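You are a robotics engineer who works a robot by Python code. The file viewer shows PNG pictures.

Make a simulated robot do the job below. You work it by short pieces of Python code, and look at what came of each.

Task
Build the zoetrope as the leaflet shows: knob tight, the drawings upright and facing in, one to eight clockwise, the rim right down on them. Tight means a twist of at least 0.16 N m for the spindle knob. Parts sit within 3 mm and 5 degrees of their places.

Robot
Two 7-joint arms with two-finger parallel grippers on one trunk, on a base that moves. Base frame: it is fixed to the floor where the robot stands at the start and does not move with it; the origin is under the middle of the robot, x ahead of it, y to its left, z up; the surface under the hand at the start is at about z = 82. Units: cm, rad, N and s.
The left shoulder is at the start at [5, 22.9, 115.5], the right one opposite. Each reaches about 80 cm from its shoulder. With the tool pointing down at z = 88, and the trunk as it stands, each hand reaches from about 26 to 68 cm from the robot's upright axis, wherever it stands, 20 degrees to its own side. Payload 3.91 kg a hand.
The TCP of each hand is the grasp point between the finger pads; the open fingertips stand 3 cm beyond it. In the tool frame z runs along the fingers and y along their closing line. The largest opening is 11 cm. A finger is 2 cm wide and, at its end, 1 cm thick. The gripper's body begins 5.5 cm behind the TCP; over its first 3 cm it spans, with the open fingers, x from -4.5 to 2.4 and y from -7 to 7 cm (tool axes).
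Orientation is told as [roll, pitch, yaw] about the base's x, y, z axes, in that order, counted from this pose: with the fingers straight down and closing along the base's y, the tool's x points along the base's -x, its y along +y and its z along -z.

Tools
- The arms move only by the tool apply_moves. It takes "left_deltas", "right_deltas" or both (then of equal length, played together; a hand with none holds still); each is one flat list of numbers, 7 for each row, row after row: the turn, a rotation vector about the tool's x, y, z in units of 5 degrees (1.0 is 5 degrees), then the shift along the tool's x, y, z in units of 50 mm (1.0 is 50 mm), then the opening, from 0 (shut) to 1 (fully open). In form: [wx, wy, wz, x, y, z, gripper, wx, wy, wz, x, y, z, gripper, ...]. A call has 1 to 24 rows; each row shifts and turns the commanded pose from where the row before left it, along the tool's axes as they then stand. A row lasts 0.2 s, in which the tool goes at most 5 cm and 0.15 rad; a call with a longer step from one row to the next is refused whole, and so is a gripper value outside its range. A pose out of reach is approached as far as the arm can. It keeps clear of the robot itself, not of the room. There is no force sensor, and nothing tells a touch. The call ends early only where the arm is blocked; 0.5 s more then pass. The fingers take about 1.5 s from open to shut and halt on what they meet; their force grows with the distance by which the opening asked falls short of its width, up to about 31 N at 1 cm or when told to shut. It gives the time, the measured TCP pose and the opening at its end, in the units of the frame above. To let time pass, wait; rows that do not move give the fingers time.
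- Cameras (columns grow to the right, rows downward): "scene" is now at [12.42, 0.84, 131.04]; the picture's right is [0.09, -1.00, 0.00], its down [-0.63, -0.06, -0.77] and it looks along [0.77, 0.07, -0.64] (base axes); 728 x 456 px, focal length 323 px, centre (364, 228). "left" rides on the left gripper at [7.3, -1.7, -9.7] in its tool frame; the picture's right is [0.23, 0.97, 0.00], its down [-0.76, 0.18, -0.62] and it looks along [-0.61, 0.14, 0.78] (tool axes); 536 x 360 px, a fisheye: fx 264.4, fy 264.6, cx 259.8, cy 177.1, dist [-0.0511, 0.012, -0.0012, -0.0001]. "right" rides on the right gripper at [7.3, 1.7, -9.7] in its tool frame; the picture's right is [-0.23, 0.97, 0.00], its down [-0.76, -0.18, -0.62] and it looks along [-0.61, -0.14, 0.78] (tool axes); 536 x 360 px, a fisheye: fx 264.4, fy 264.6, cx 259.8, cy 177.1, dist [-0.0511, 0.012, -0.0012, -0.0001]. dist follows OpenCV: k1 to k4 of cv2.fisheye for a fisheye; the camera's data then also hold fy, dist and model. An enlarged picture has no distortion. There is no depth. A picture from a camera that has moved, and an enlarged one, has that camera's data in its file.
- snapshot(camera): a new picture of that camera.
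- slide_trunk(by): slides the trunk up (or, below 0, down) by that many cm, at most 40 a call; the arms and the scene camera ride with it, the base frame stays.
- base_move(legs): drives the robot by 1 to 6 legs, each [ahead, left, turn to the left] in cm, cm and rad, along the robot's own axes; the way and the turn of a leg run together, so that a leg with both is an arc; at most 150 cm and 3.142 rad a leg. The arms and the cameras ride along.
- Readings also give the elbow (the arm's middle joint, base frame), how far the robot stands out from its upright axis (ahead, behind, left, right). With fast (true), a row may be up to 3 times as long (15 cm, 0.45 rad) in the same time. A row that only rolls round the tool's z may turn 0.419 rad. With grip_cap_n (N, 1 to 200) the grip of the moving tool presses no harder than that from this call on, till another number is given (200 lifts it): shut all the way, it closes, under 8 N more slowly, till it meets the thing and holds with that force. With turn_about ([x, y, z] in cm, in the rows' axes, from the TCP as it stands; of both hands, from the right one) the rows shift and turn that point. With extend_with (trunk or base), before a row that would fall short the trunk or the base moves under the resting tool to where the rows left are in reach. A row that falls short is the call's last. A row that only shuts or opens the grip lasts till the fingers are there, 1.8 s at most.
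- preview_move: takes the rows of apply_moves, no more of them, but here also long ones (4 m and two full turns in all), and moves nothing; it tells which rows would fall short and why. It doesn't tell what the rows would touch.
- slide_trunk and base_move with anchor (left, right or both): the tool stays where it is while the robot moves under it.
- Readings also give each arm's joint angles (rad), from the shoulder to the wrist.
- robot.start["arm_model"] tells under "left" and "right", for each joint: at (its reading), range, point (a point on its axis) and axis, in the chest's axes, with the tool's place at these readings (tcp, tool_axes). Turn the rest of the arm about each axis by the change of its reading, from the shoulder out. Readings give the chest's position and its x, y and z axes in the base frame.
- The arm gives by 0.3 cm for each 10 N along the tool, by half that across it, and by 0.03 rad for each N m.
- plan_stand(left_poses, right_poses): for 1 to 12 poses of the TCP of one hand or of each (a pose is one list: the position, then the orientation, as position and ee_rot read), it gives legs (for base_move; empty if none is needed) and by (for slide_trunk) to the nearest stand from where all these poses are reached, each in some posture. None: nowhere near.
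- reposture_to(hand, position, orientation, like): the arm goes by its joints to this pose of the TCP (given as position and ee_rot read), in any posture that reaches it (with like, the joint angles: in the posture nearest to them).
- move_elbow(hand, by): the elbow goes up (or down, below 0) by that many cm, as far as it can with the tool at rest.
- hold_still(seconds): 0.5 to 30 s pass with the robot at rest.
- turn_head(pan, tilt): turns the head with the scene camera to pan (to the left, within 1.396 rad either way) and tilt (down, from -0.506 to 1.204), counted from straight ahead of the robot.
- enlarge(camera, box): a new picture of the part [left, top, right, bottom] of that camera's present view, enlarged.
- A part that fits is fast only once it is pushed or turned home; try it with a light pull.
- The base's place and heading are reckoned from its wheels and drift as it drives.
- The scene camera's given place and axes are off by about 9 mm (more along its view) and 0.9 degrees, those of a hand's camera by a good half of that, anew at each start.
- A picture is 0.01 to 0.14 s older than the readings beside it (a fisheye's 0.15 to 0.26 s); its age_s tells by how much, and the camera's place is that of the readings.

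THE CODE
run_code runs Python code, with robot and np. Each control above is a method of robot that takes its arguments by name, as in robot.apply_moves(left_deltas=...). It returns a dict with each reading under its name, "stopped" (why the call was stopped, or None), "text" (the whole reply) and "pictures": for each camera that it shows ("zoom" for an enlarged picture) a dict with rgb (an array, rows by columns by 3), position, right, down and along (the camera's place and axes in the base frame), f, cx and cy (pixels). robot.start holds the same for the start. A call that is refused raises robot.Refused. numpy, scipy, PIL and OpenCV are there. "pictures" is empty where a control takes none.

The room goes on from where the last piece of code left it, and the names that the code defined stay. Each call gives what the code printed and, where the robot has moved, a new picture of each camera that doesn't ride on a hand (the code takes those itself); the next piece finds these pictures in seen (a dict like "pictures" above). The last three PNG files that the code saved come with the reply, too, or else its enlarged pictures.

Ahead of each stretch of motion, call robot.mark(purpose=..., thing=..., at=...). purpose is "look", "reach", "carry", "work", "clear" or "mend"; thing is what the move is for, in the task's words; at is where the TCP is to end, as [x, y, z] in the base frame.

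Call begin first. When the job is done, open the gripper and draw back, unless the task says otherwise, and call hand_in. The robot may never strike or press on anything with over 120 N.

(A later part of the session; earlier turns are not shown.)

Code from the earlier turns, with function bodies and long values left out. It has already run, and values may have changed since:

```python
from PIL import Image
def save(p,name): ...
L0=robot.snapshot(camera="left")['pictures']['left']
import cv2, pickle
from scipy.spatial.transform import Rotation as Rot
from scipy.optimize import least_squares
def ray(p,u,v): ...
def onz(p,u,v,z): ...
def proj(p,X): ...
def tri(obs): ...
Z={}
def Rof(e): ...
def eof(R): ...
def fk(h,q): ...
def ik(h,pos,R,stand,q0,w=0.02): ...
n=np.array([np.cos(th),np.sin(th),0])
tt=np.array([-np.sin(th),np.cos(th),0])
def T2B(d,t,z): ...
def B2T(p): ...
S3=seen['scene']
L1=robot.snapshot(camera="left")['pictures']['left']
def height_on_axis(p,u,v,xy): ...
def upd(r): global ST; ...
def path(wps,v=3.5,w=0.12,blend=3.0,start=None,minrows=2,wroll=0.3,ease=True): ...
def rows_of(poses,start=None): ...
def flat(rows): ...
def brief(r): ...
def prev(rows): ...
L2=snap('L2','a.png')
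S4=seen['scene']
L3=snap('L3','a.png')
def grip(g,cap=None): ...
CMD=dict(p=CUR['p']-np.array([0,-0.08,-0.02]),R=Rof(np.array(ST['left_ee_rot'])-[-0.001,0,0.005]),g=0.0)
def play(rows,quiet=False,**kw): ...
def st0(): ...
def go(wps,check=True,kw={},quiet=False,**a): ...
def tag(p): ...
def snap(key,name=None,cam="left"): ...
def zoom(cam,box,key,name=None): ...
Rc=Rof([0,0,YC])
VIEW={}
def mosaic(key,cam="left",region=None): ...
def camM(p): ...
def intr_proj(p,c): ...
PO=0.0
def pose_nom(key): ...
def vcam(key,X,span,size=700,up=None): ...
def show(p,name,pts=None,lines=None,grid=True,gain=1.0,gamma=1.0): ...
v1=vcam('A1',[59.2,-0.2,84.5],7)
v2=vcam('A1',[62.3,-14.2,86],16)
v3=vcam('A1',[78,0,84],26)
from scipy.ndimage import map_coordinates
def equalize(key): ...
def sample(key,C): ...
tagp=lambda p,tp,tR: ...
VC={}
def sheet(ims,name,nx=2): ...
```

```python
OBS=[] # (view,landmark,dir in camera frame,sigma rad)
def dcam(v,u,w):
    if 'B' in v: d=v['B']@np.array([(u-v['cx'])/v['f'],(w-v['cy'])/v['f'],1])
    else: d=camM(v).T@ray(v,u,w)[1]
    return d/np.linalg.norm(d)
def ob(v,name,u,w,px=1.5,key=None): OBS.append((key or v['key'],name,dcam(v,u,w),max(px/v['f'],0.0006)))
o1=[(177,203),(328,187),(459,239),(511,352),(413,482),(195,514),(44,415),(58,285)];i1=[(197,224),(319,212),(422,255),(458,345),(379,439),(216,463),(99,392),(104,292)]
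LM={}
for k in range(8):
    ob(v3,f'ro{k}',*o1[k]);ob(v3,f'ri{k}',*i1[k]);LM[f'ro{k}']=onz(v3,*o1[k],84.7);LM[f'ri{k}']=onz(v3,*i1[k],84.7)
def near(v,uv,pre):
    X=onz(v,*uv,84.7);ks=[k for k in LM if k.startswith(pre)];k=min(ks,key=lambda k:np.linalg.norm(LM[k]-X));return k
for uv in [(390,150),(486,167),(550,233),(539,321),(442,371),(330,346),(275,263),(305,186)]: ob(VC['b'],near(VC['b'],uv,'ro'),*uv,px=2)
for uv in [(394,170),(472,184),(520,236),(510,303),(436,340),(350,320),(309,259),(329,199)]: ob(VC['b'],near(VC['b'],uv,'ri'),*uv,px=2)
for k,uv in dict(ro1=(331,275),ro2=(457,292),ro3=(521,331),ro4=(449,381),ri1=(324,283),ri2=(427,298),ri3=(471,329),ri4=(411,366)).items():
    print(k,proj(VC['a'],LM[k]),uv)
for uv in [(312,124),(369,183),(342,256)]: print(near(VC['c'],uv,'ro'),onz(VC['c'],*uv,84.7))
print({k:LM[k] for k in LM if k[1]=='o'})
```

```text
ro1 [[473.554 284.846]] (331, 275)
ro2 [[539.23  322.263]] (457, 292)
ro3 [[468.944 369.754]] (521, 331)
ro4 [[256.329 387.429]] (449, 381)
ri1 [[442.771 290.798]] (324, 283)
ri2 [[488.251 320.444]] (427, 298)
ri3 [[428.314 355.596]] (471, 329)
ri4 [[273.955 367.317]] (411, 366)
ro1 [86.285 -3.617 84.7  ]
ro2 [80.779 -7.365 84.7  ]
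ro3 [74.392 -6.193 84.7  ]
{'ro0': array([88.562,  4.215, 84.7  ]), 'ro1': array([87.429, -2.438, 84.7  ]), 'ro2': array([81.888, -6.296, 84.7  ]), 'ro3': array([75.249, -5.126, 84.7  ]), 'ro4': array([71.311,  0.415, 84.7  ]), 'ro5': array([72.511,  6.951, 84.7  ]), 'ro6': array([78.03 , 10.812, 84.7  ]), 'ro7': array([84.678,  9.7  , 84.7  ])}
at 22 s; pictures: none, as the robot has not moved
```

```python
for k,uv in dict(ro0=(331,275),ro1=(457,292),ro2=(521,331),ro3=(449,381),ri0=(324,283),ri1=(427,298),ri2=(471,329),ri3=(411,366)).items(): ob(VC['a'],k,*uv)
ob(VC['a'],'ro4',240,399,px=4)
for k,uv in dict(ro1=(312,124),ro2=(369,183),ro3=(342,256),ri2=(336,184),ri3=(318,238)).items(): ob(VC['c'],k,*uv,px=2)
ob(v3,'tfr',450,183);ob(VC['a'],'tfr',599,335);ob(VC['b'],'tfr',626,303,2);ob(VC['c'],'tfr',410,143)
ob(VC['e'],'tnr',208,205,3);ob(VC['b'],'tnr',101,601,2);ob(VC['c'],'tnr',274,566,2)
ob(v1,'spacer',366.5,404);ob(VC['b'],'spacer',140,481);ob(VC['c'],'spacer',213,465)
ob(VC['f'],'leaf',190,199);ob(VC['g'],'leaf',176,202);ob(VC['h'],'leaf',174,177)
ob(VC['d'],'tip',412,154);ob(VC['c'],'tip',539,323)
ob(VC['d'],'sh',408.5,273);ob(v2,'sh',304,204);ob(VC['c'],'sh',535.5,346)
ob(VC['d'],'foot',401,536,2);ob(v2,'foot',305,335,2);ob(VC['c'],'foot',528,397,2)
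ob(VC['i'],'tipA',355,158);ob(VC['i'],'shA',353.5,285);ob(VC['i'],'footA',351,532,3)
ob(Z['L3base'],'footA',211,281,2,key='L3');ob(Z['L3base'],'shA',184,473,2,key='L3');ob(L3,'tipA',252,207.5,0.7,key='L3')
CAL={'left':np.zeros(6),'scene':np.zeros(6)};DV={}
def pose_cal(key,cal=None,dv=None):
    V=VIEW[key];o,M=pose_nom(key);c=CAL[V['cam']] if cal is None else cal;d=DV.get(key,np.zeros(6)) if dv is None else dv
    return o+M@c[:3]+d[:3],Rot.from_rotvec(d[3:]).as_matrix()@M@Rot.from_rotvec(c[3:]).as_matrix()
def ba(extra=None,verbose=True):
    keys=sorted({o[0] for o in OBS});names=sorted({o[1] for o in OBS})
    for nm in names:
        if nm not in LM:
            A=np.zeros((3,3));b=np.zeros(3)
            for k,m,d,s in OBS:
                if m==nm: o,M=pose_cal(k);w=M@d;Q=np.eye(3)-np.outer(w,w);A+=Q;b+=Q@o
            LM[nm]=np.linalg.solve(A+1e-6*np.eye(3),b+1e-6*np.array([65,0,85]))
    nk=len(keys);x0=np.r_[CAL['left'],CAL['scene'],np.concatenate([DV.get(k,np.zeros(6)) for k in keys]),np.concatenate([LM[m] for m in names])]
    ki=np.array([keys.index(o[0]) for o in OBS]);ni=np.array([names.index(o[1]) for o in OBS]);D=np.array([o[2] for o in OBS]);S=np.array([o[3] for o in OBS])
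    E1=np.cross(D,[0.1,1,0.]);E1/=np.linalg.norm(E1,axis=1)[:,None];E2=np.cross(D,E1)
    def f(x):
        cal={'left':x[:6],'scene':x[6:12]};dv=x[12:12+6*nk].reshape(nk,6);X=x[12+6*nk:].reshape(-1,3)
        PP=[pose_cal(k,cal[VIEW[k]['cam']],dv[i]) for i,k in enumerate(keys)];O=np.array([p[0] for p in PP]);M=np.array([p[1] for p in PP])
        c=np.einsum('nji,nj->ni',M[ki],X[ni]-O[ki]);c/=np.linalg.norm(c,axis=1)[:,None]
        r=[(c*E1).sum(1)/S,(c*E2).sum(1)/S,x[:3]/0.35,x[3:6]/0.007,x[6:9]/0.7,x[9:12]/0.012,(dv[:,:3]/0.05).ravel(),(dv[:,3:]/0.0015).ravel()]
        if extra: r.append(extra(dict(zip(names,X))))
        return np.concatenate(r)
    s=least_squares(f,x0,loss='soft_l1',f_scale=2,x_scale='jac');x=s.x
    CAL['left'],CAL['scene']=x[:6],x[6:12]
    for i,k in enumerate(keys): DV[k]=x[12+6*i:18+6*i]
    for i,m in enumerate(names): LM[m]=x[12+6*nk+3*i:15+6*nk+3*i]
    sd=np.sqrt(np.diag(np.linalg.pinv(s.jac.T@s.jac)));N=len(OBS);e=np.hypot(s.fun[:N],s.fun[N:2*N])
    if verbose:
        print('left',CAL['left'],'sd',sd[:6]);print('scene',CAL['scene'],'sd',sd[6:12]);print('rms',np.sqrt(np.mean(e**2)),[(o[0],o[1],round(float(v),1)) for o,v in zip(OBS,e) if v>2.5])
    return s
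def extra(X):
    r=[]
    zs=np.array([X[k][2] for k in X if k[:2] in('ro','ri')]);r+=list((zs-zs.mean())/0.02)
    for sfx in ('','A'):
        r+=list((X['tip'+sfx][:2]-X['foot'+sfx][:2])/0.02)+list((X['sh'+sfx][:2]-X['foot'+sfx][:2])/0.02)
    for k in ('tip','sh','foot'): r.append((X[k][2]-X[k+'A'][2])/0.02)
    r.append((X['tfr'][2]-X['tnr'][2])/0.04)
    return np.array(r)
s=ba(extra);POSE=pose_cal
for k in LM: print(k,LM[k])
for k in DV: print(k,DV[k])
```

```text
left [ 0.3   -0.285  1.172  0.002 -0.008 -0.008] sd [0.142 0.167 0.202 0.003 0.004 0.003]
scene [-0.576  0.713 -1.368  0.002 -0.003  0.002] sd [0.318 0.307 0.44  0.004 0.005 0.005]
rms 0.6465792216396002 []
ro0 [87.514  3.92  84.035]
ri0 [85.731  3.485 84.038]
ro1 [86.456 -2.47  84.035]
ri1 [84.854 -1.534 84.034]
ro2 [81.129 -6.21  84.038]
ri2 [80.753 -4.402 84.037]
ro3 [74.774 -5.107 84.041]
ri3 [75.794 -3.586 84.037]
ro4 [71.085  0.142 84.032]
ri4 [72.926  0.539 84.037]
ro5 [72.215  6.521 84.037]
ri5 [73.797  5.52  84.034]
ro6 [77.494 10.265 84.037]
ri6 [77.898  8.469 84.036]
ro7 [83.832  9.189 84.036]
ri7 [82.822  7.624 84.037]
foot [ 63.565 -14.944  84.826]
footA [ 84.916 -25.756  84.824]
leaf [ 72.383 -33.888  81.951]
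sh [ 63.56  -14.941  88.519]
shA [ 84.917 -25.753  88.525]
spacer [59.125  0.123 84.059]
tfr [86.783 -8.583 82.657]
tip [ 63.567 -14.943  89.979]
tipA [ 84.921 -25.752  89.979]
tnr [54.533 -3.141 82.66 ]
A0 [ 0.023  0.016  0.048  0.    -0.001  0.   ]
A1 [ 0.022 -0.002 -0.024  0.     0.     0.001]
L1 [-0.042 -0.018  0.007 -0.     0.001  0.   ]
L2 [ 0.015 -0.004  0.005 -0.    -0.    -0.   ]
L3 [-0.015  0.004 -0.034  0.     0.    -0.   ]
SA1 [-0.005  0.004  0.001  0.    -0.     0.   ]
at 22 s; pictures: none, as the robot has not moved
```

```python
HE_p=np.array([7.32,-1.78,-9.66]);HE_R=Rot.from_rotvec([-0.5677,-0.4497,1.2876]).as_matrix()
def he(): c=CAL['left'];return HE_p+HE_R@c[:3],HE_R@Rot.from_rotvec(c[3:]).as_matrix()
def tool_of(key):
    o,M=pose_cal(key);hp,hR=he();R=M@hR.T;return o-R@hp,R
print('camera in tool',he()[0])
hp,hR=he()
def tray_(v,u,w,key=None): return hp,hR@dcam(v,u,w)
for nm,v,uv,in [('-y near',Z['f1'],(354,163)),('-y far',Z['f1'],(357,288)),('+y near',Z['f2'],(165,111)),('+y far',Z['f2'],(98,226))]:
    o,d=tray_(v,*uv);print(nm,o+d*(3-o[2])/d[2])
for nm,v,uv,in [('A0 +y near',VC['d'],(254,479)),('A0 +y far',VC['d'],(283,346)),('A0 -y near',VC['d'],(539,509))]:
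    o,d=tray_(v,*uv);print(nm,o+d*(3-o[2])/d[2],Z['A0']['gw']/2)
for nm,v,uv,in [('L4 -y near',Z['L4base'],(170,308)),('L4 +y near',Z['L4base'],(237,325))]:
    o,d=tray_(v,*uv);print(nm,o+d*(3-o[2])/d[2],0.97/2)
print(tool_of('A1'),VIEW['A1']['full']['tp'])
p,R=tool_of('A0');print('spindle in tool at A0',R.T@(LM['sh']-p),R.T@(LM['foot']-p))
v=vcam('A1',LM['spacer'],7)
for uv in [(180,404),(553,404),(366,231),(366,586),(311,404),(422,404)]:
    d=pose_cal('A1')[1]@dcam(v1,*uv);o=pose_cal('A1')[0];X=o+d*(84.06-o[2])/d[2];print(np.linalg.norm(X-LM['spacer']))
```

```text
camera in tool [ 6.894 -1.372 -8.566]
-y near [ 1.13  -5.448  3.   ]
-y far [-0.792 -5.466  3.   ]
+y near [1.091 5.53  3.   ]
+y far [-0.83   5.518  3.   ]
A0 +y near [1.096 1.702 3.   ] 1.635
A0 +y far [-0.854  1.703  3.   ] 1.635
A0 -y near [ 1.147 -1.687  3.   ] 1.635
L4 -y near [ 1.151 -0.571  3.   ] 0.485
L4 +y near [1.108 0.607 3.   ] 0.485
(array([59.184, -0.421, 95.053]), array([[ 0.176,  0.985, -0.004],
       [ 0.984, -0.176, -0.005],
       [-0.006, -0.003, -1.   ]])) [59.2  -0.34 95.07]
spindle in tool at A0 [-1.347  0.069  1.938] [0.744 0.069 4.983]
1.7845091854578115
1.786832139036558
1.79673713470007
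1.7824295817890583
0.5319377645419519
0.5308500360939236
at 22 s; pictures: none, as the robot has not moved
```

```python
FING=[(dcam(Z['f1'],354,163),1,-5.495),(dcam(Z['f1'],357,288),-1,-5.495),(dcam(Z['f2'],165,111),1,5.495),(dcam(Z['f2'],98,226),-1,5.495),
      (dcam(VC['d'],254,479),1,1.635),(dcam(VC['d'],283,346),-1,1.635),(dcam(VC['d'],539,509),1,-1.635),(dcam(Z['L4base'],170,308),1,-.485),(dcam(Z['L4base'],237,325),1,.485)]
def fing_res(c):
    hp=HE_p+HE_R@c[:3];hR=HE_R@Rot.from_rotvec(c[3:]).as_matrix();Q=[]
    for d,sx,y in FING: w=hR@d;Q.append(hp+w*(3-hp[2])/w[2])
    Q=np.array(Q);sx=np.array([f[1] for f in FING]);y=np.array([f[2] for f in FING])
    a=np.mean(Q[:,0]*sx);dl=np.mean((Q[:,1]-y)*np.sign(y))
    return np.r_[(Q[:,0]-sx*0.98)/0.1,(Q[:,1]-y-np.sign(y)*dl)/0.05]
import inspect
_ls=least_squares
def ba(extra=None,verbose=True):
    keys=sorted({o[0] for o in OBS});names=sorted({o[1] for o in OBS})
    for nm in names:
        if nm not in LM:
            A=np.zeros((3,3));b=np.zeros(3)
            for k,m,d,s in OBS:
                if m==nm: o,M=pose_cal(k);w=M@d;Q=np.eye(3)-np.outer(w,w);A+=Q;b+=Q@o
            LM[nm]=np.linalg.solve(A+1e-6*np.eye(3),b+1e-6*np.array([65,0,85]))
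    nk=len(keys);x0=np.r_[CAL['left'],CAL['scene'],np.concatenate([DV.get(k,np.zeros(6)) for k in keys]),np.concatenate([LM[m] for m in names])]
    ki=np.array([keys.index(o[0]) for o in OBS]);ni=np.array([names.index(o[1]) for o in OBS]);D=np.array([o[2] for o in OBS]);S=np.array([o[3] for o in OBS])
    E1=np.cross(D,[0.1,1,0.]);E1/=np.linalg.norm(E1,axis=1)[:,None];E2=np.cross(D,E1)
    def f(x):
        cal={'left':x[:6],'scene':x[6:12]};dv=x[12:12+6*nk].reshape(nk,6);X=x[12+6*nk:].reshape(-1,3)
        PP=[pose_cal(k,cal[VIEW[k]['cam']],dv[i]) for i,k in enumerate(keys)];O=np.array([p[0] for p in PP]);M=np.array([p[1] for p in PP])
        c=np.einsum('nji,nj->ni',M[ki],X[ni]-O[ki]);c/=np.linalg.norm(c,axis=1)[:,None]
        r=[(c*E1).sum(1)/S,(c*E2).sum(1)/S,x[:3]/[0.35,0.35,0.8],x[3:6]/0.007,x[6:9]/[0.6,0.6,1.3],x[9:12]/0.012,(dv[:,:3]/0.05).ravel(),(dv[:,3:]/0.0015).ravel(),fing_res(x[:6])]
        if extra: r.append(extra(dict(zip(names,X))))
        return np.concatenate(r)
    s=least_squares(f,x0,loss='soft_l1',f_scale=2,x_scale='jac');x=s.x
    CAL['left'],CAL['scene']=x[:6],x[6:12]
    for i,k in enumerate(keys): DV[k]=x[12+6*i:18+6*i]
    for i,m in enumerate(names): LM[m]=x[12+6*nk+3*i:15+6*nk+3*i]
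    sd=np.sqrt(np.diag(np.linalg.pinv(s.jac.T@s.jac)));N=len(OBS);e=np.hypot(s.fun[:N],s.fun[N:2*N])
    if verbose:
        print('left',CAL['left'],'sd',sd[:6]);print('scene',CAL['scene'],'sd',sd[6:12]);print('rms',np.sqrt(np.mean(e**2)),[(o[0],o[1],round(float(v),1)) for o,v in zip(OBS,e) if v>2.5],'fingers',fing_res(x[:6]))
    return s
ba(extra)
for k in ('spacer','tip','sh','foot','tnr','tfr','leaf','ro0'): print(k,LM[k])
sp=LM['spacer'];tg=np.array([sp[0],sp[1]+0.05,LM['tnr'][2]+3.3])
robot.mark(purpose="reach",thing="spacer",at=[float(x) for x in tg])
go([(tg+[0,0,3],Rc,0.48),(tg,Rc,0.45,1.5)],v=3)
mosaic('B0',region=[170,50,370,200])
v=vcam('B0',sp,8);show(v,'a.png',pts=[sp])
p,R=tool_of('B0');print(p,R.T@(sp-p))
```

```text
left [ 0.25  -0.136  1.049  0.003 -0.008 -0.009] sd [0.049 0.046 0.083 0.002 0.003 0.003]
scene [-0.528  0.558 -1.592  0.002 -0.003  0.001] sd [0.286 0.28  0.245 0.004 0.004 0.004]
rms 0.6510133428466752 [] fingers [ 0.12   0.201 -0.185 -0.087 -0.164 -0.365  0.326  0.377 -0.049  0.523  0.182  0.187 -0.039 -0.351 -0.322 -0.24  -0.577  0.413]
spacer [59.068  0.095 84.219]
tip [ 63.521 -14.972  90.147]
sh [ 63.514 -14.97   88.685]
foot [ 63.518 -14.973  84.987]
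tnr [54.47  -3.176 82.808]
tfr [86.751 -8.603 82.804]
leaf [ 72.354 -33.95   82.105]
ro0 [87.483  3.91  84.183]
t 24.0 pos [59.16, 0.13, 86.22] rot [-0.005, -0.005, -1.754] grip 4.95 q [0.833, 1.607, -1.241, 2.227, 1.34, -1.232, -0.307] elbow [53.79, 27.99, 115.54] chest [11.6, -5.9, 115.44]  
   cmd [59.068  0.145 86.108] res [ 0.092 -0.015  0.112 -0.004  0.006 -0.005]
[59.097  0.197 86.057] [-0.094  0.001  1.839]
at 24 s; pictures: scene, a.png
```

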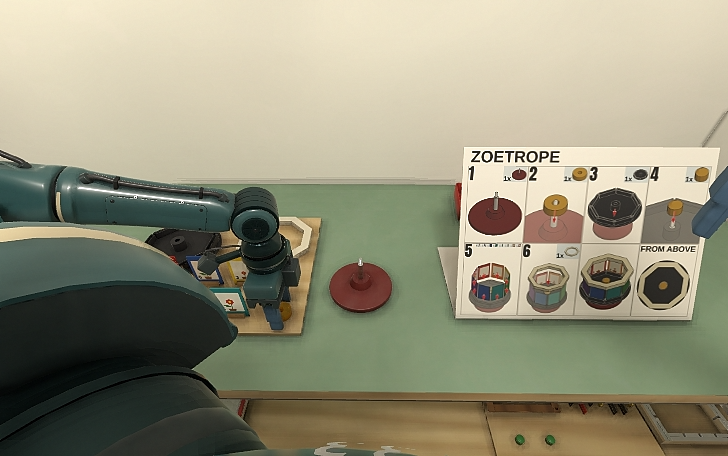

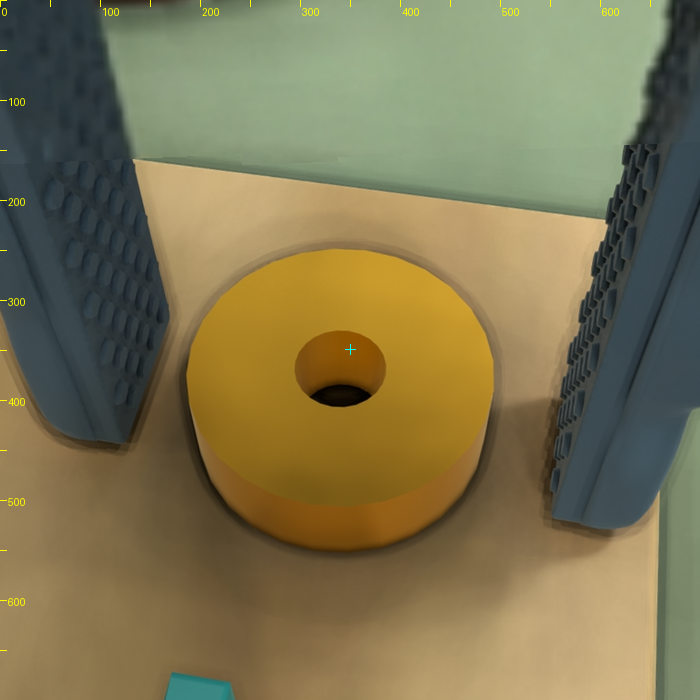

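```python
from scipy.ndimage import gaussian_filter1d
def edges(key,X,T,rng,pose=None,step=0.008,sig=1.5,pol=None):
    """search the strongest edge across the model line; returns observed camera dirs, normals, offset, strength"""
    o,M=pose or POSE(key);c=(X-o)@M;dist=np.linalg.norm(c,axis=1);d=c/dist[:,None];t=T@M
    nn=np.cross(d,t);nn/=np.linalg.norm(nn,axis=1)[:,None]
    s=np.arange(-rng-3*step,rng+3*step+1e-9,step);C=c[:,None,:]+s[None,:,None]*nn[:,None,:];tn=np.cross(nn,d)
    I=sum(sample(key,(C+k*0.02*tn[:,None,:]).reshape(-1,3)) for k in(-1,0,1)).reshape(len(X),len(s),3)/3
    Gd=gaussian_filter1d(np.log(I+8),sig,axis=1,order=1)
    g=np.linalg.norm(Gd,axis=2) if pol is None else np.maximum(0,Gd@np.array(pol,float))
    g[:,:3]=0;g[:,-3:]=0;j=g.argmax(1);i=np.arange(len(X));a,b,e=g[i,j-1],g[i,j],g[i,np.minimum(j+1,len(s)-1)]
    off=s[j]+step*0.5*(a-e)/np.where(abs(a-2*b+e)>1e-9,a-2*b+e,-1)
    D=c+off[:,None]*nn;return D/np.linalg.norm(D,axis=1)[:,None],nn,off,b
def efit(keys,model,x0,rngs=(0.3,0.12,0.05),prior=None,poses=None,minS=0.006,verbose=True,pol=None):
    """model(x,key)->points,tangents"""
    x=np.array(x0,float);keys=[keys] if isinstance(keys,str) else keys
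    PP={k:(poses[k] if poses else POSE(k)) for k in keys}
    for rg in rngs:
        E={k:edges(k,*model(x,k)[:2],rg,pose=PP[k],step=max(0.008,rg/25),pol=pol) for k in keys}
        def f(x):
            r=[]
            for k in keys:
                o,M=PP[k];D,nn,off,b=E[k];c=(model(x,k)[0]-o)@M;dist=np.linalg.norm(c,axis=1)
                r.append((((c/dist[:,None]-D)*nn).sum(1)*dist/0.012)*(b>minS))
            if prior is not None: r.append(prior(x))
            return np.concatenate(r)
        s=least_squares(f,x,loss='cauchy',f_scale=max(1.0,rg/0.05),x_scale='jac');x=s.x
    res=s.fun*0.012;inl=(abs(res)<0.025)&(res!=0)
    if verbose: print('fit',x,'inliers',inl.sum(),'/',len(res),'rms',np.sqrt(np.mean(res[inl]**2)).round(4))
    return x
def circ(c,r,n=60,a0=0,a1=2*np.pi,R=np.eye(3)):
    a=np.linspace(a0,a1,n,endpoint=False);U=np.stack([np.cos(a),np.sin(a),0*a],1);T=np.stack([-np.sin(a),np.cos(a),0*a],1)
    return np.array(c)+r*U@R.T,T@R.T
def cat(*ms): return np.concatenate([m[0] for m in ms]),np.concatenate([m[1] for m in ms])
def fuse(key):
    V=VIEW[key];p=V['full']
    if V['cam']!='left' or 'fused' in p: return
    R=camM(p)@HE_R.T;ps=[np.array(p['position'])-R@HE_p,p['tp']]+([p['cp']] if 'cp' in p and not p.get('contact') else [])
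    p['fused']=np.mean(ps,0)+R@HE_p
def pose_nom(key):
    fuse(key);p=VIEW[key]['full'];return np.array(p.get('fused',p['position']),float),camM(p)
ob(v,'spacer',340,368);ba(extra)
for k in ('spacer','tip','sh','foot','tnr','tfr','leaf','ro0'): print(k,LM[k])
sp=LM['spacer']
for k in ('A1','B0'):
    efit(k,lambda x,k:cat(circ([x[0],x[1],sp[2]],x[2]),circ([x[0],x[1],sp[2]],x[3],30)),[sp[0],sp[1],1.78,0.53],rngs=(0.1,0.05))
print(DV['B0'],DV['A1'])
grip(0.0)
```

```text
left [ 0.235 -0.149  1.029  0.002 -0.007 -0.009] sd [0.049 0.045 0.078 0.002 0.003 0.003]
scene [-0.534  0.519 -1.686  0.002 -0.004  0.002] sd [0.287 0.28  0.23  0.004 0.004 0.004]
rms 0.6462671267013764 [] fingers [ 0.132  0.185 -0.192 -0.142 -0.164 -0.407  0.332  0.382 -0.047  0.471  0.131  0.269  0.08  -0.436 -0.381 -0.235 -0.544  0.291]
spacer [59.141  0.202 84.163]
tip [ 63.615 -14.912  90.118]
sh [ 63.608 -14.909  88.644]
foot [ 63.613 -14.913  84.921]
tnr [54.535 -3.075 82.765]
tfr [86.907 -8.502 82.764]
leaf [ 72.446 -33.914  82.07 ]
ro0 [87.616  4.048 84.154]
fit [59.141  0.193  1.787  0.531] inliers 89 / 90 rms 0.0049
fit [59.147  0.196  1.754  0.522] inliers 87 / 90 rms 0.0033
[-0.039 -0.009  0.005 -0.     0.    -0.   ] [ 0.05   0.016 -0.029  0.     0.     0.001]
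t 24.8 pos [59.16, 0.12, 86.23] rot [-0.005, -0.005, -1.754] grip 3.53 q [0.833, 1.607, -1.241, 2.227, 1.34, -1.232, -0.307] elbow [53.79, 27.99, 115.54] chest [11.6, -5.9, 115.44]  
   cmd [59.068  0.145 86.108] res [ 0.092 -0.025  0.122 -0.004  0.006 -0.005]
at 25 s; pictures: scene
```

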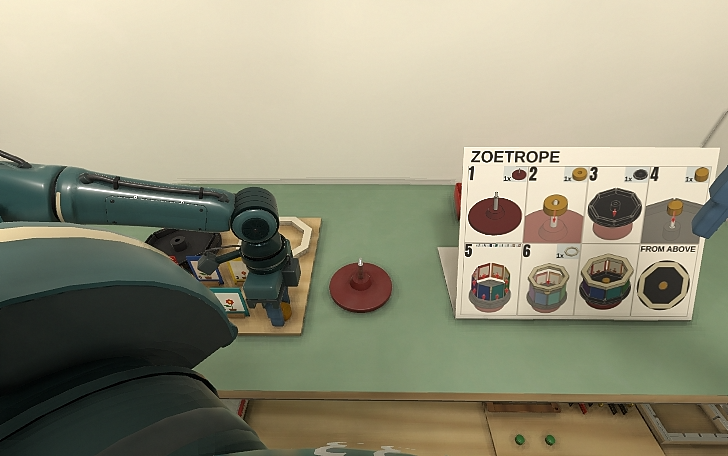

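```python
def obX(key,name,X,sig=0.012):
    o,M=POSE(key);c=M.T@(np.array(X)-o);d=np.linalg.norm(c);OBS.append((key,name,c/d,max(sig/d,0.0004)))
for k in ('A1','B0'):
    x=efit(k,lambda x,k:cat(circ([x[0],x[1],sp[2]],x[2]),circ([x[0],x[1],sp[2]],x[3],30)),[sp[0],sp[1],1.78,0.53],rngs=(0.1,0.05),verbose=False)
    for j,X in enumerate(circ([x[0],x[1],sp[2]],x[2],4)[0]): obX(k,f'spc{j}',X,0.006)
tip=LM['tip'];hov=np.array([tip[0],tip[1],tip[2]+1.0+3.45])
robot.mark(purpose="carry",thing="spacer",at=[float(tip[0]),float(tip[1]),88.4])
p0=CMD['p']
go([(p0+[0,0,4],None,0),(np.array([61,-5,hov[2]+1.2]),None,0),(hov+[0,0,1],None,0),(hov,None,0,1.5)],v=3.5)
mosaic('C0',region=[130,0,400,240]);mosaic('SC0','scene',region=[300,225,422,320])
v=vcam('C0',LM['sh'],15);show(v,'a.png',pts=[LM['foot'],LM['sh'],LM['tip']])
vs=vcam('SC0',LM['tip'],14);show(vs,'b.png',pts=[LM['foot'],LM['sh'],LM['tip']])
```

```text
t 27.1 pos [63.67, -14.92, 94.64] rot [0.0, -0.005, -1.751] grip 3.53 q [1.148, 1.077, -1.107, 1.887, 1.412, -1.71, -0.218] elbow [60.87, 14.61, 109.65] chest [11.49, -6.05, 115.55]  
   cmd [ 63.615 -14.912  94.568] res [ 0.055 -0.008  0.072 -0.005  0.001 -0.002]
at 27 s; pictures: scene, a.png, b.png
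```

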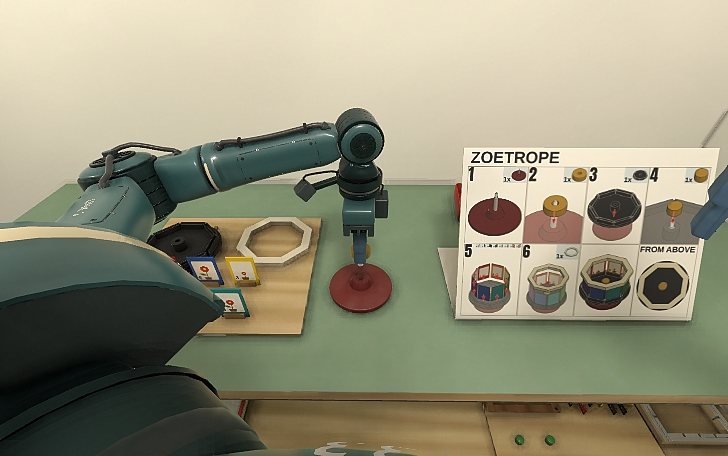

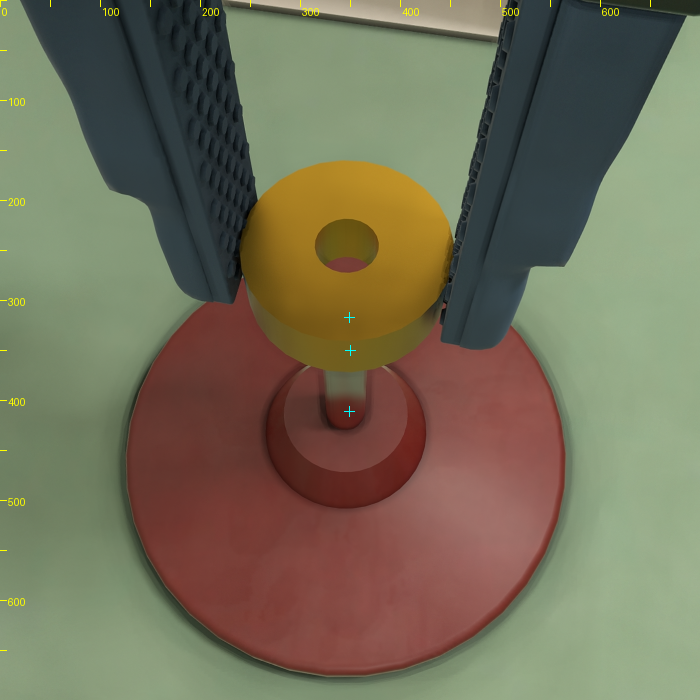

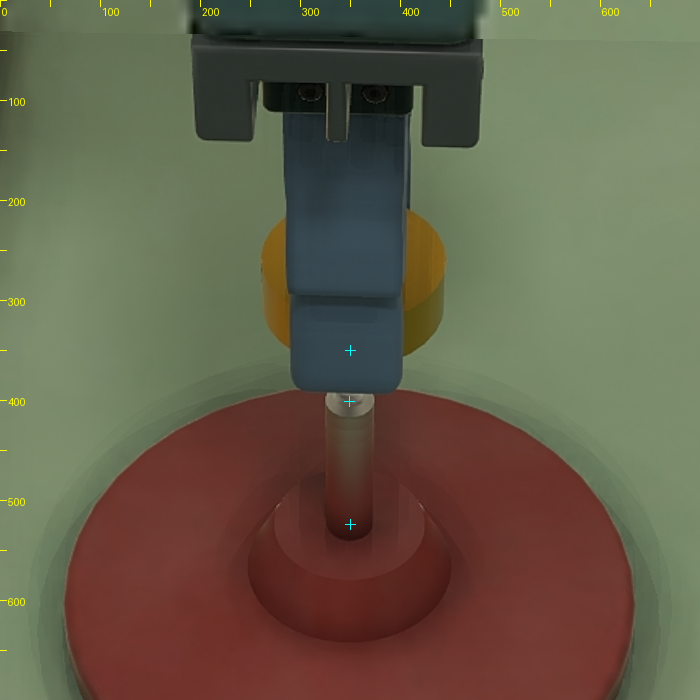

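```python
p,R=tool_of('C0');ft=LM['foot']
xs=efit('C0',lambda x,k:cat(circ(x,1.793),circ(x,0.533,30)),p+R@[-0.1,0,2.2],rngs=(0.25,0.1,0.05))
print('spacer in tool',R.T@(xs-p))
FB={}
for k in ('C0','A1','SC0'):
    FB[k]=efit(k,lambda x,k:cat(circ([x[0],x[1],ft[2]],x[2],60)),[ft[0],ft[1],1.55],rngs=(0.15,0.06))
show(v,'a.png',lines=[circ(xs,1.793)[0],circ([*FB['C0'][:2],ft[2]],FB['C0'][2])[0]],gamma=0.7)
print(xs[:2]-FB['C0'][:2])
```

```text
fit [ 63.673 -15.019  92.558] inliers 87 / 90 rms 0.0057
spacer in tool [-0.046  0.008  2.103]
fit [ 63.73  -14.904   1.597] inliers 48 / 60 rms 0.0034
fit [ 63.613 -14.935   1.593] inliers 41 / 60 rms 0.0061
fit [ 63.676 -14.901   1.599] inliers 49 / 60 rms 0.0056
[-0.057 -0.115]
at 27 s; pictures: a.png
```

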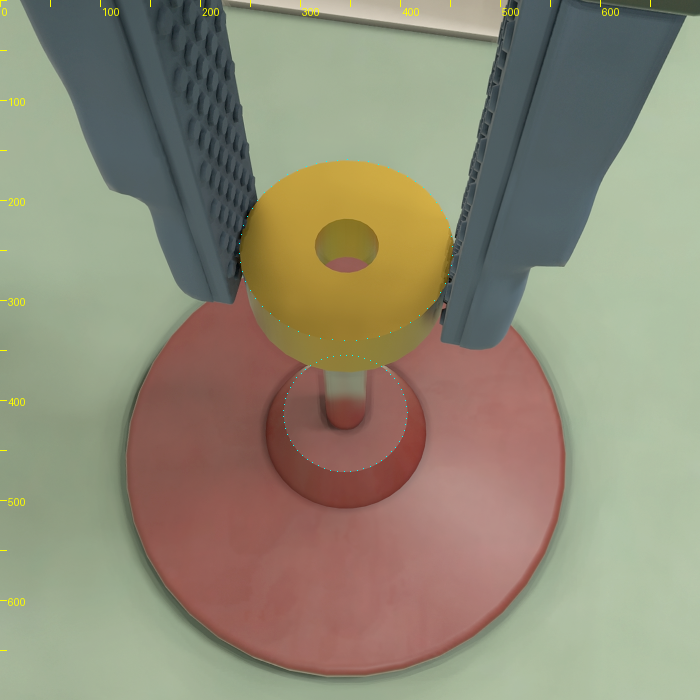

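```python
for k in ('C0','A1','SC0'):
    for j,X in enumerate(circ([*FB[k][:2],ft[2]],FB[k][2],4)[0]): obX(k,f'cone{j}',X,0.008)
p0=CMD['p']+[0.05,0.10,0]
go([(p0-[0,0,0.6],None,0,0.6),(np.array([p0[0],p0[1],88.35]),None,0,1.0)],v=1.0)
mosaic('C1',region=[170,50,370,200])
p,R=tool_of('C1')
xs=efit('C1',lambda x,k:cat(circ(x,1.793)),p+R@[-0.05,0,2.1],rngs=(0.25,0.1,0.05));print(R.T@(xs-p))
v=vcam('C1',xs,10);show(v,'a.png',gamma=0.8)
```

```text
t 29.2 pos [63.76, -14.87, 88.24] rot [-0.001, -0.003, -1.753] grip 3.53 q [1.03, 1.066, -1.157, 1.85, 1.311, -1.573, -0.241] elbow [60.21, 15.16, 107.71] chest [11.5, -6.04, 115.55]  
   cmd [ 63.665 -14.812  88.35 ] res [ 0.095 -0.058 -0.11  -0.003  0.002 -0.004]
fit [ 63.704 -14.893  86.256] inliers 51 / 60 rms 0.0058
[-0.032  0.006  2.074]
at 29 s; pictures: scene, a.png
```

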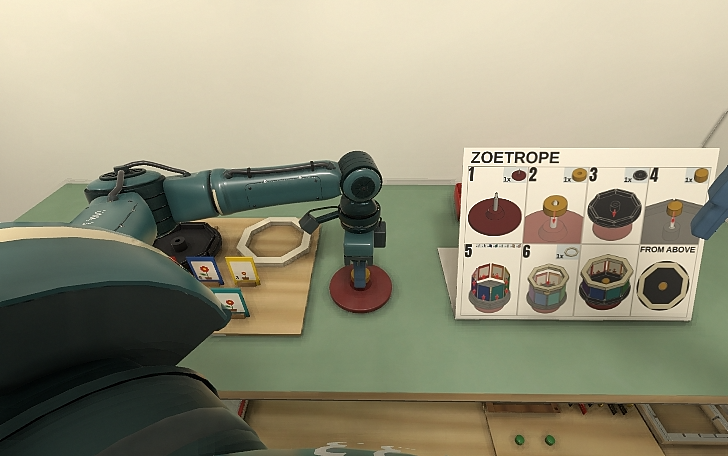

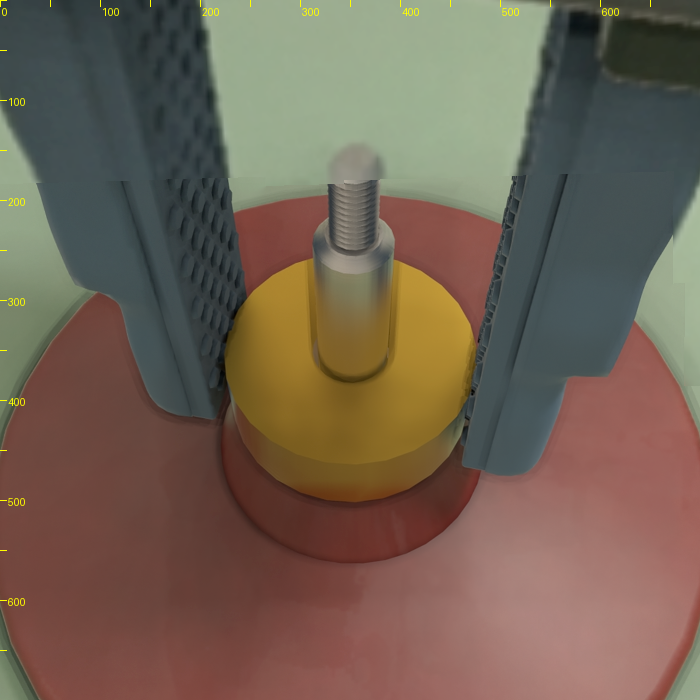

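```python
robot.mark(purpose="clear",thing="spacer",at=[63.7,-14.8,96.0])
grip(0.44)
robot.mark(purpose="reach",thing="drum",at=[81.5,22.0,87.0])
p0=CMD['p']
go([(p0+[0,0,8],None,0.44),(np.array([73,4,98]),None,0.42),(np.array([81.3,22,95.5]),None,0.4)],v=4)
mosaic('D0',region=[60,0,460,270]);mosaic('SD0','scene',region=[140,200,420,330])
show(VIEW['D0']['full'],'a.png')
v=vcam('D0',[81.5,22,84],20,up=n);show(v,'b.png',gamma=0.6)
vs=vcam('SD0',[63.7,-14.9,86],14);show(vs,'c.png')
```

```text
t 29.8 pos [63.77, -14.87, 88.24] rot [-0.001, -0.005, -1.753] grip 4.82 q [1.03, 1.066, -1.157, 1.848, 1.311, -1.573, -0.241] elbow [60.21, 15.16, 107.71] chest [11.49, -6.04, 115.55]  
   cmd [ 63.665 -14.812  88.35 ] res [ 0.105 -0.058 -0.11  -0.005  0.002 -0.004]
t 33.3 pos [81.33, 22.03, 95.34] rot [-0.001, -0.005, -1.749] grip 4.41 q [0.988, 1.689, -1.121, 1.21, 1.684, -1.471, -1.436] elbow [52.52, 29.5, 116.82] chest [11.57, -5.96, 115.31]  
   cmd [81.3 22.  95.5] res [ 0.03   0.03  -0.16  -0.005  0.002 -0.   ]
at 33 s; pictures: scene, a.png, b.png, c.png
```

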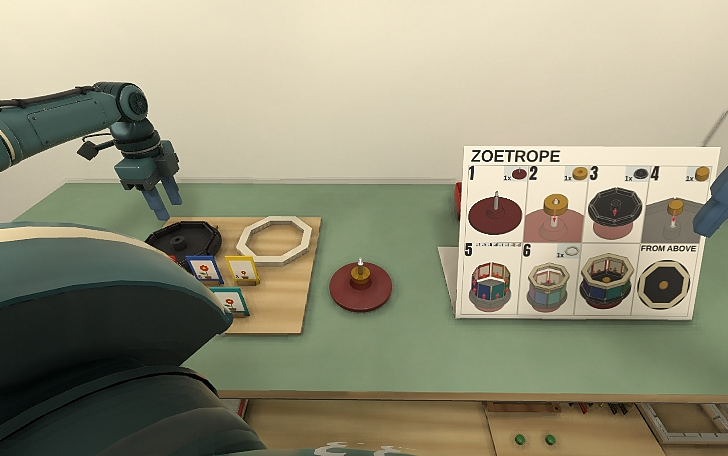

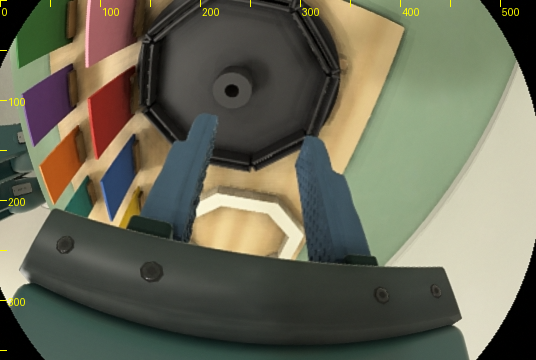

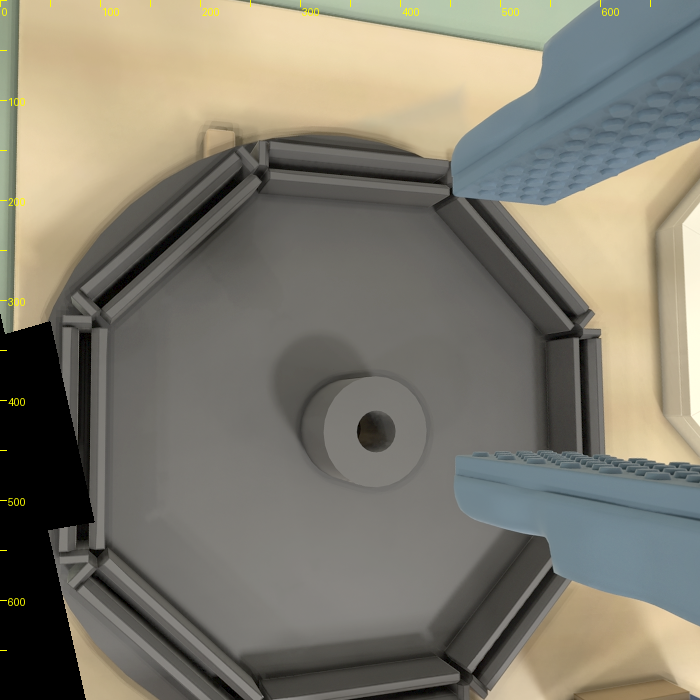

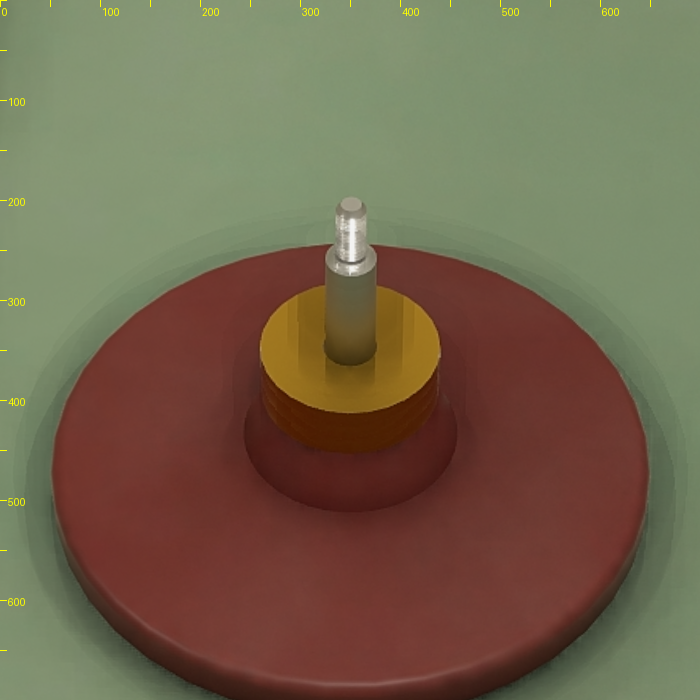

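```python
vD=v;ob(vD,'hub',376,431);ob(VC['b'],'hub',218,55.5,2)
ob(vs,'tip',351,204)
ba(extra,verbose=False);print(LM['hub'])
a=vcam('SD0',LM['hub'],20);show(a,'a.png',pts=[LM['hub']],gamma=0.6)
b=vcam('D0',LM['hub']+6*n+2.5*tt-[0,0,1],8,up=n);show(b,'b.png',gamma=0.55)
c=vcam('D0',T2B(17,27,85),28);show(c,'c.png');VC['Dc']=c;VC['Da']=a;VC['Db']=b
```

```text
[79.311 22.42  86.197]
at 33 s; pictures: a.png, b.png, c.png
```

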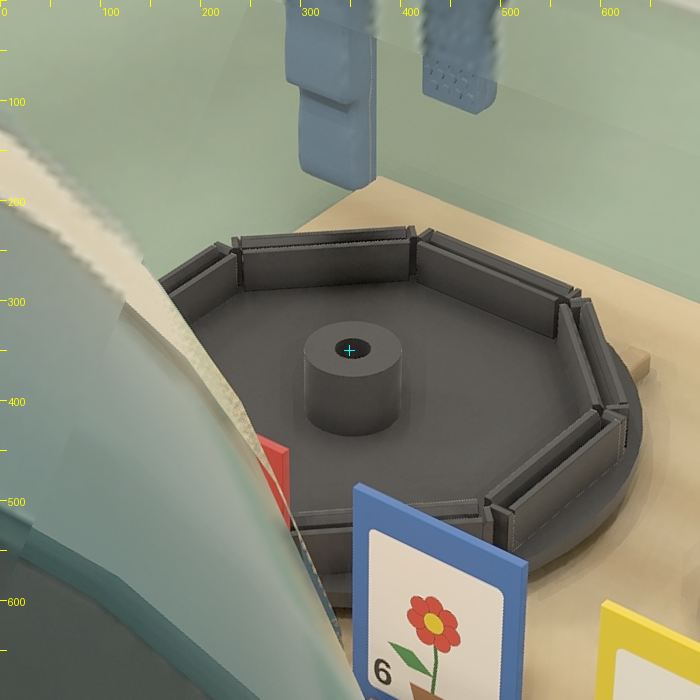

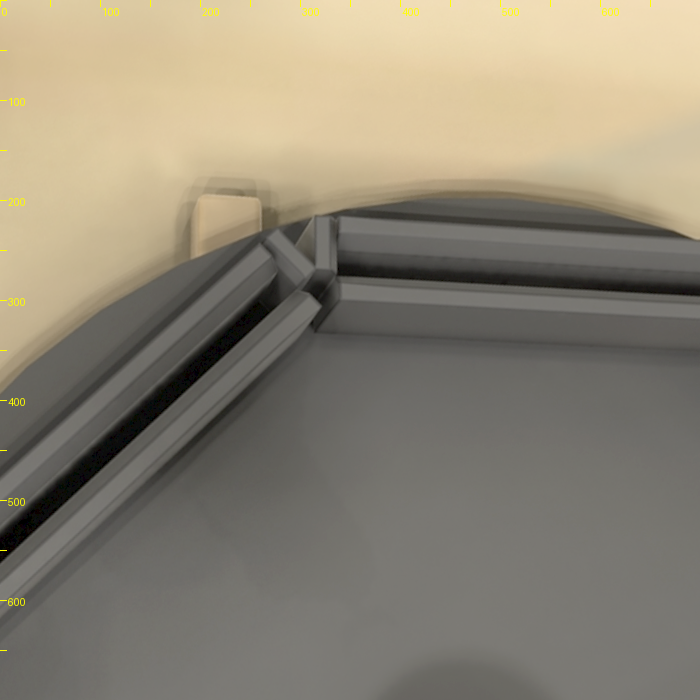

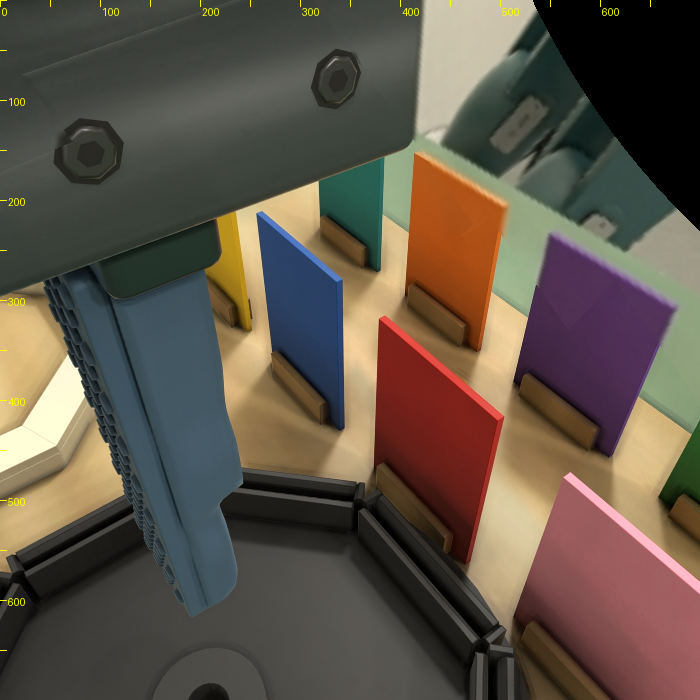

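```python
ob(VC['Da'],'hub',353,348.5);ba(extra,verbose=False);hb=LM['hub'];print(hb)
for k in ('D0','SD0'):
    x=efit(k,lambda x,k:cat(circ([x[0],x[1],hb[2]],x[2]),circ([x[0],x[1],hb[2]],x[3],30)),[hb[0],hb[1],1.39,0.52],rngs=(0.12,0.05),minS=0.002)
a=vcam('SD0',hb,20);o,_=POSE('SD0')
def onz_c(v,u,w,z,key=None):
    o,M=POSE(key or v['key']);d=M@dcam(v,u,w);return o+d*(z-o[2])/d[2]
def on_cyl(v,u,w,c,r,far=False):
    o,M=POSE(v['key']);d=M@dcam(v,u,w);q=o[:2]-c[:2];A=d[:2]@d[:2];B=2*q@d[:2];C=q@q-r*r;t=(-B+(1 if far else -1)*np.sqrt(max(0,B*B-4*A*C)))/2/A;return o+t*d
print('hub foot',on_cyl(VC['Da'],353,436,hb,1.4))
for z in (84.0,84.3):
    print(z,[round(float(np.linalg.norm((onz_c(vD,*uv,z)-hb)[:2])),2) for uv in [(320,133),(130,210),(47,325),(120,655)]],np.linalg.norm((onz_c(VC['Da'],643,420,z)-hb)[:2]))
for nm,uv in dict(redTR=(381,317),redTL=(503,418),blueTR=(259,212),blueTL=(343,280),pinkTR=(566,473)).items(): print(nm,B2T(onz_c(VC['Dc'],*uv,89.8)))
print(B2T(hb))
```

```text
[79.317 22.413 86.213]
fit [79.317 22.42   1.402  0.524] inliers 89 / 90 rms 0.0037
fit [79.335 22.436  1.399  0.511] inliers 88 / 90 rms 0.0053
hub foot [78.091 21.736 84.142]
84.0 [8.51, 8.36, 8.42, 8.24] 8.404740323875016
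84.3 [8.41, 8.31, 8.39, 8.19] 8.382700911666255
redTR [18.209 30.35  89.8  ]
redTL [18.018 35.57  89.8  ]
blueTR [18.335 22.916 89.8  ]
blueTL [18.112 28.126 89.8  ]
pinkTR [18.006 37.801 89.8  ]
[27.794 36.105 86.213]
at 33 s; pictures: none, as the robot has not moved
```

```python
tg=np.array([hb[0]-0.06,hb[1]+0.0,87.5])
robot.mark(purpose="reach",thing="drum",at=[float(x) for x in tg])
go([(tg+[0,0,3.5],Rc,0.4),(tg,Rc,0.38,1.5)],v=3)
grip(0.0)
mosaic('D1',region=[100,0,420,230])
p,R=tool_of('D1')
xh=efit('D1',lambda x,k:cat(circ(x,1.402),circ(x,0.524,30)),p+R@[0,0,1.3],rngs=(0.25,0.1,0.05),minS=0.002);print('hub in tool',R.T@(xh-p),p)
v=vcam('D1',xh,12);show(v,'a.png',gamma=0.6,lines=[circ(xh,1.402)[0]])
xsp=efit('SD0',lambda x,k:cat(circ([x[0],x[1],86.3],x[2])),[63.7,-14.9,1.79],rngs=(0.2,0.06))
```

```text
t 34.7 pos [79.24, 22.47, 87.34] rot [-0.001, -0.003, -1.751] grip 4.27 q [0.883, 1.703, -1.314, 1.276, 1.791, -1.192, -1.426] elbow [51.87, 29.27, 117.03] chest [11.57, -5.95, 115.31]  
   cmd [79.257 22.413 87.5  ] res [-0.017  0.057 -0.16  -0.003  0.002 -0.002]
t 35.5 pos [79.25, 22.47, 87.34] rot [-0.001, -0.003, -1.751] grip 2.74 q [0.883, 1.703, -1.314, 1.276, 1.791, -1.19, -1.426] elbow [51.87, 29.27, 117.03] chest [11.57, -5.95, 115.31]  
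   cmd [79.257 22.413 87.5  ] res [-0.007  0.057 -0.16  -0.003  0.002 -0.002]
fit [79.23  22.285 86.232] inliers 83 / 90 rms 0.0057
hub in tool [-0.145  0.012  1.218] [79.246 22.433 87.449]
fit [ 63.536 -14.899   1.793] inliers 55 / 60 rms 0.0065
at 36 s; pictures: scene, a.png
```

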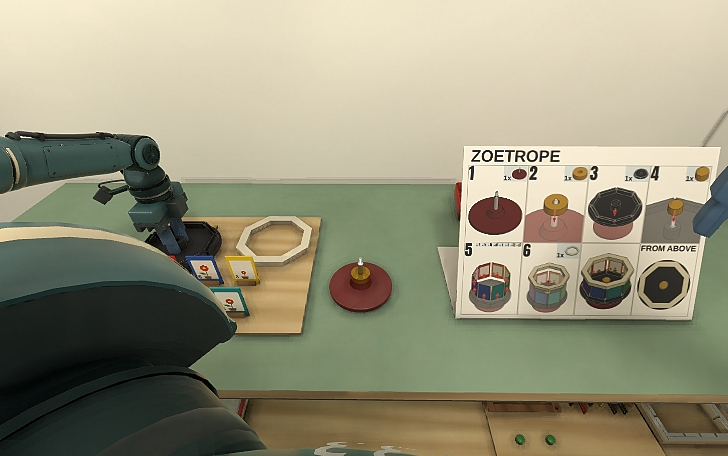

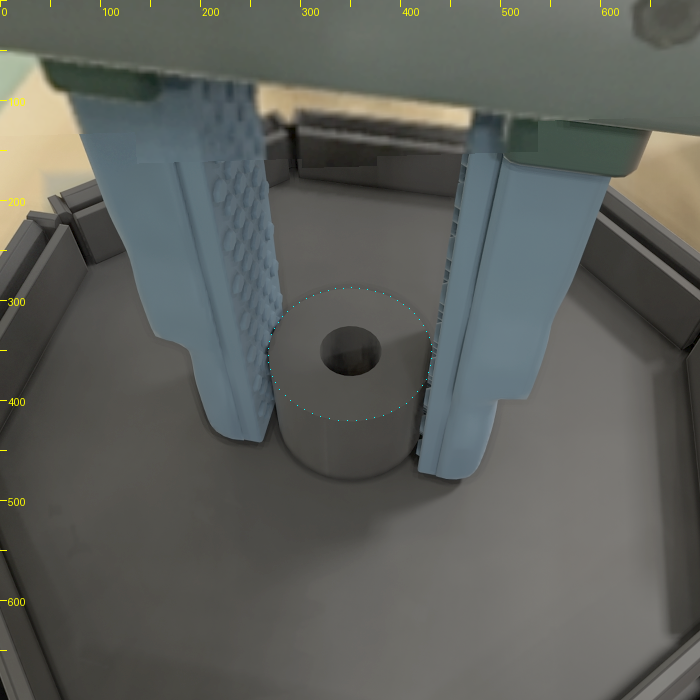

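```python
def crop_as(key,ref,X,span,size=200):
    v=vcam(ref,X,span,size);g=(np.arange(size)-size/2)/v['f'];U,Vv=np.meshgrid(g,g);C=np.stack([U.ravel(),Vv.ravel(),np.ones(U.size)],1)@v['B'].T
    return v['rgb'].astype(np.float32),sample(key,C).reshape(size,size,3).astype(np.float32)
def shift(key,ref,X,span=3,size=160):
    a,b=crop_as(key,ref,X,span,size);m=size//5
    res=cv2.matchTemplate(b,a[m:-m,m:-m],cv2.TM_CCOEFF_NORMED);_,mx,_,l=cv2.minMaxLoc(res);out=[]
    for ax in (0,1):
        i=l[ax];r_=res[l[1]] if ax==0 else res[:,l[0]];i=min(max(i,1),len(r_)-2);out.append((i+0.5*(r_[i-1]-r_[i+1])/(r_[i-1]-2*r_[i]+r_[i+1])-m)*span/size)
    return np.round(out,3),round(mx,2)
for nm,X,spn in [('tfr',LM['tfr'],3),('tnr',LM['tnr'],3),('tip',LM['tip'],3),('base',LM['foot']-[0,0,2],22)]:
    print(nm,shift('SD0','SA1',X,spn,160 if spn<5 else 600),shift('SC0','SA1',X,spn,160 if spn<5 else 600))
for k in ('SA1','SC0','SD0'): print(VIEW[k]['full']['position'])
```

```text
tfr (array([ 0.003, -0.099], dtype=float32), 0.99) (array([-0.094, -0.058], dtype=float32), 0.94)
tnr (array([ 0.025, -0.203], dtype=float32), 0.96) (array([-0.061, -0.04 ], dtype=float32), 0.96)
tip (array([-0.008, -0.087], dtype=float32), 0.94) (array([0.174, 0.901], dtype=float32), 0.31)
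base (array([-0.007, -0.091], dtype=float32), 0.96) (array([-0.007,  0.077], dtype=float32), 0.86)
[ 23.02  -9.6  131.05]
[ 23.03  -9.61 131.17]
[ 23.02  -9.6  130.92]
at 36 s; pictures: none, as the robot has not moved
```

```python
hov=np.array([63.686,-14.70,94.7]);p0=CMD['p']
robot.mark(purpose="carry",thing="drum",at=[63.69,-14.7,90.0])
go([(p0+[0.3,0,9],None,0,2.5),(hov+[0,0,2],None,0),(hov,None,0,1.5)],v=3.5,blend=2)
mosaic('E0',region=[60,0,460,270]);mosaic('SE0','scene',region=[290,200,420,330])
p,R=tool_of('E0')
xh=efit('E0',lambda x,k:cat(circ(x,1.402),circ(x,0.524,30)),p+R@[-0.14,0,1.22],rngs=(0.25,0.1,0.05),minS=0.002);print('hub in tool',R.T@(xh-p),p)
show(VIEW['E0']['full'],'a.png')
vs=vcam('SE0',[63.7,-14.9,88.5],22);show(vs,'b.png',gamma=0.6,pts=[xh,LM['tip'],LM['foot']])
```

```text
t 39.8 pos [63.9, -14.81, 94.68] rot [-0.001, -0.003, -1.751] grip 2.76 q [1.14, 1.082, -1.096, 1.888, 1.408, -1.712, -0.22] elbow [60.44, 15.02, 109.87] chest [11.5, -5.81, 115.48]  
   cmd [ 63.686 -14.7    94.7  ] res [ 0.214 -0.11  -0.02  -0.003  0.002 -0.002]
fit [ 63.786 -14.912  93.447] inliers 75 / 90 rms 0.0058
hub in tool [-0.141  0.013  1.205] [ 63.799 -14.77   94.652]
at 40 s; pictures: scene, a.png, b.png
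```

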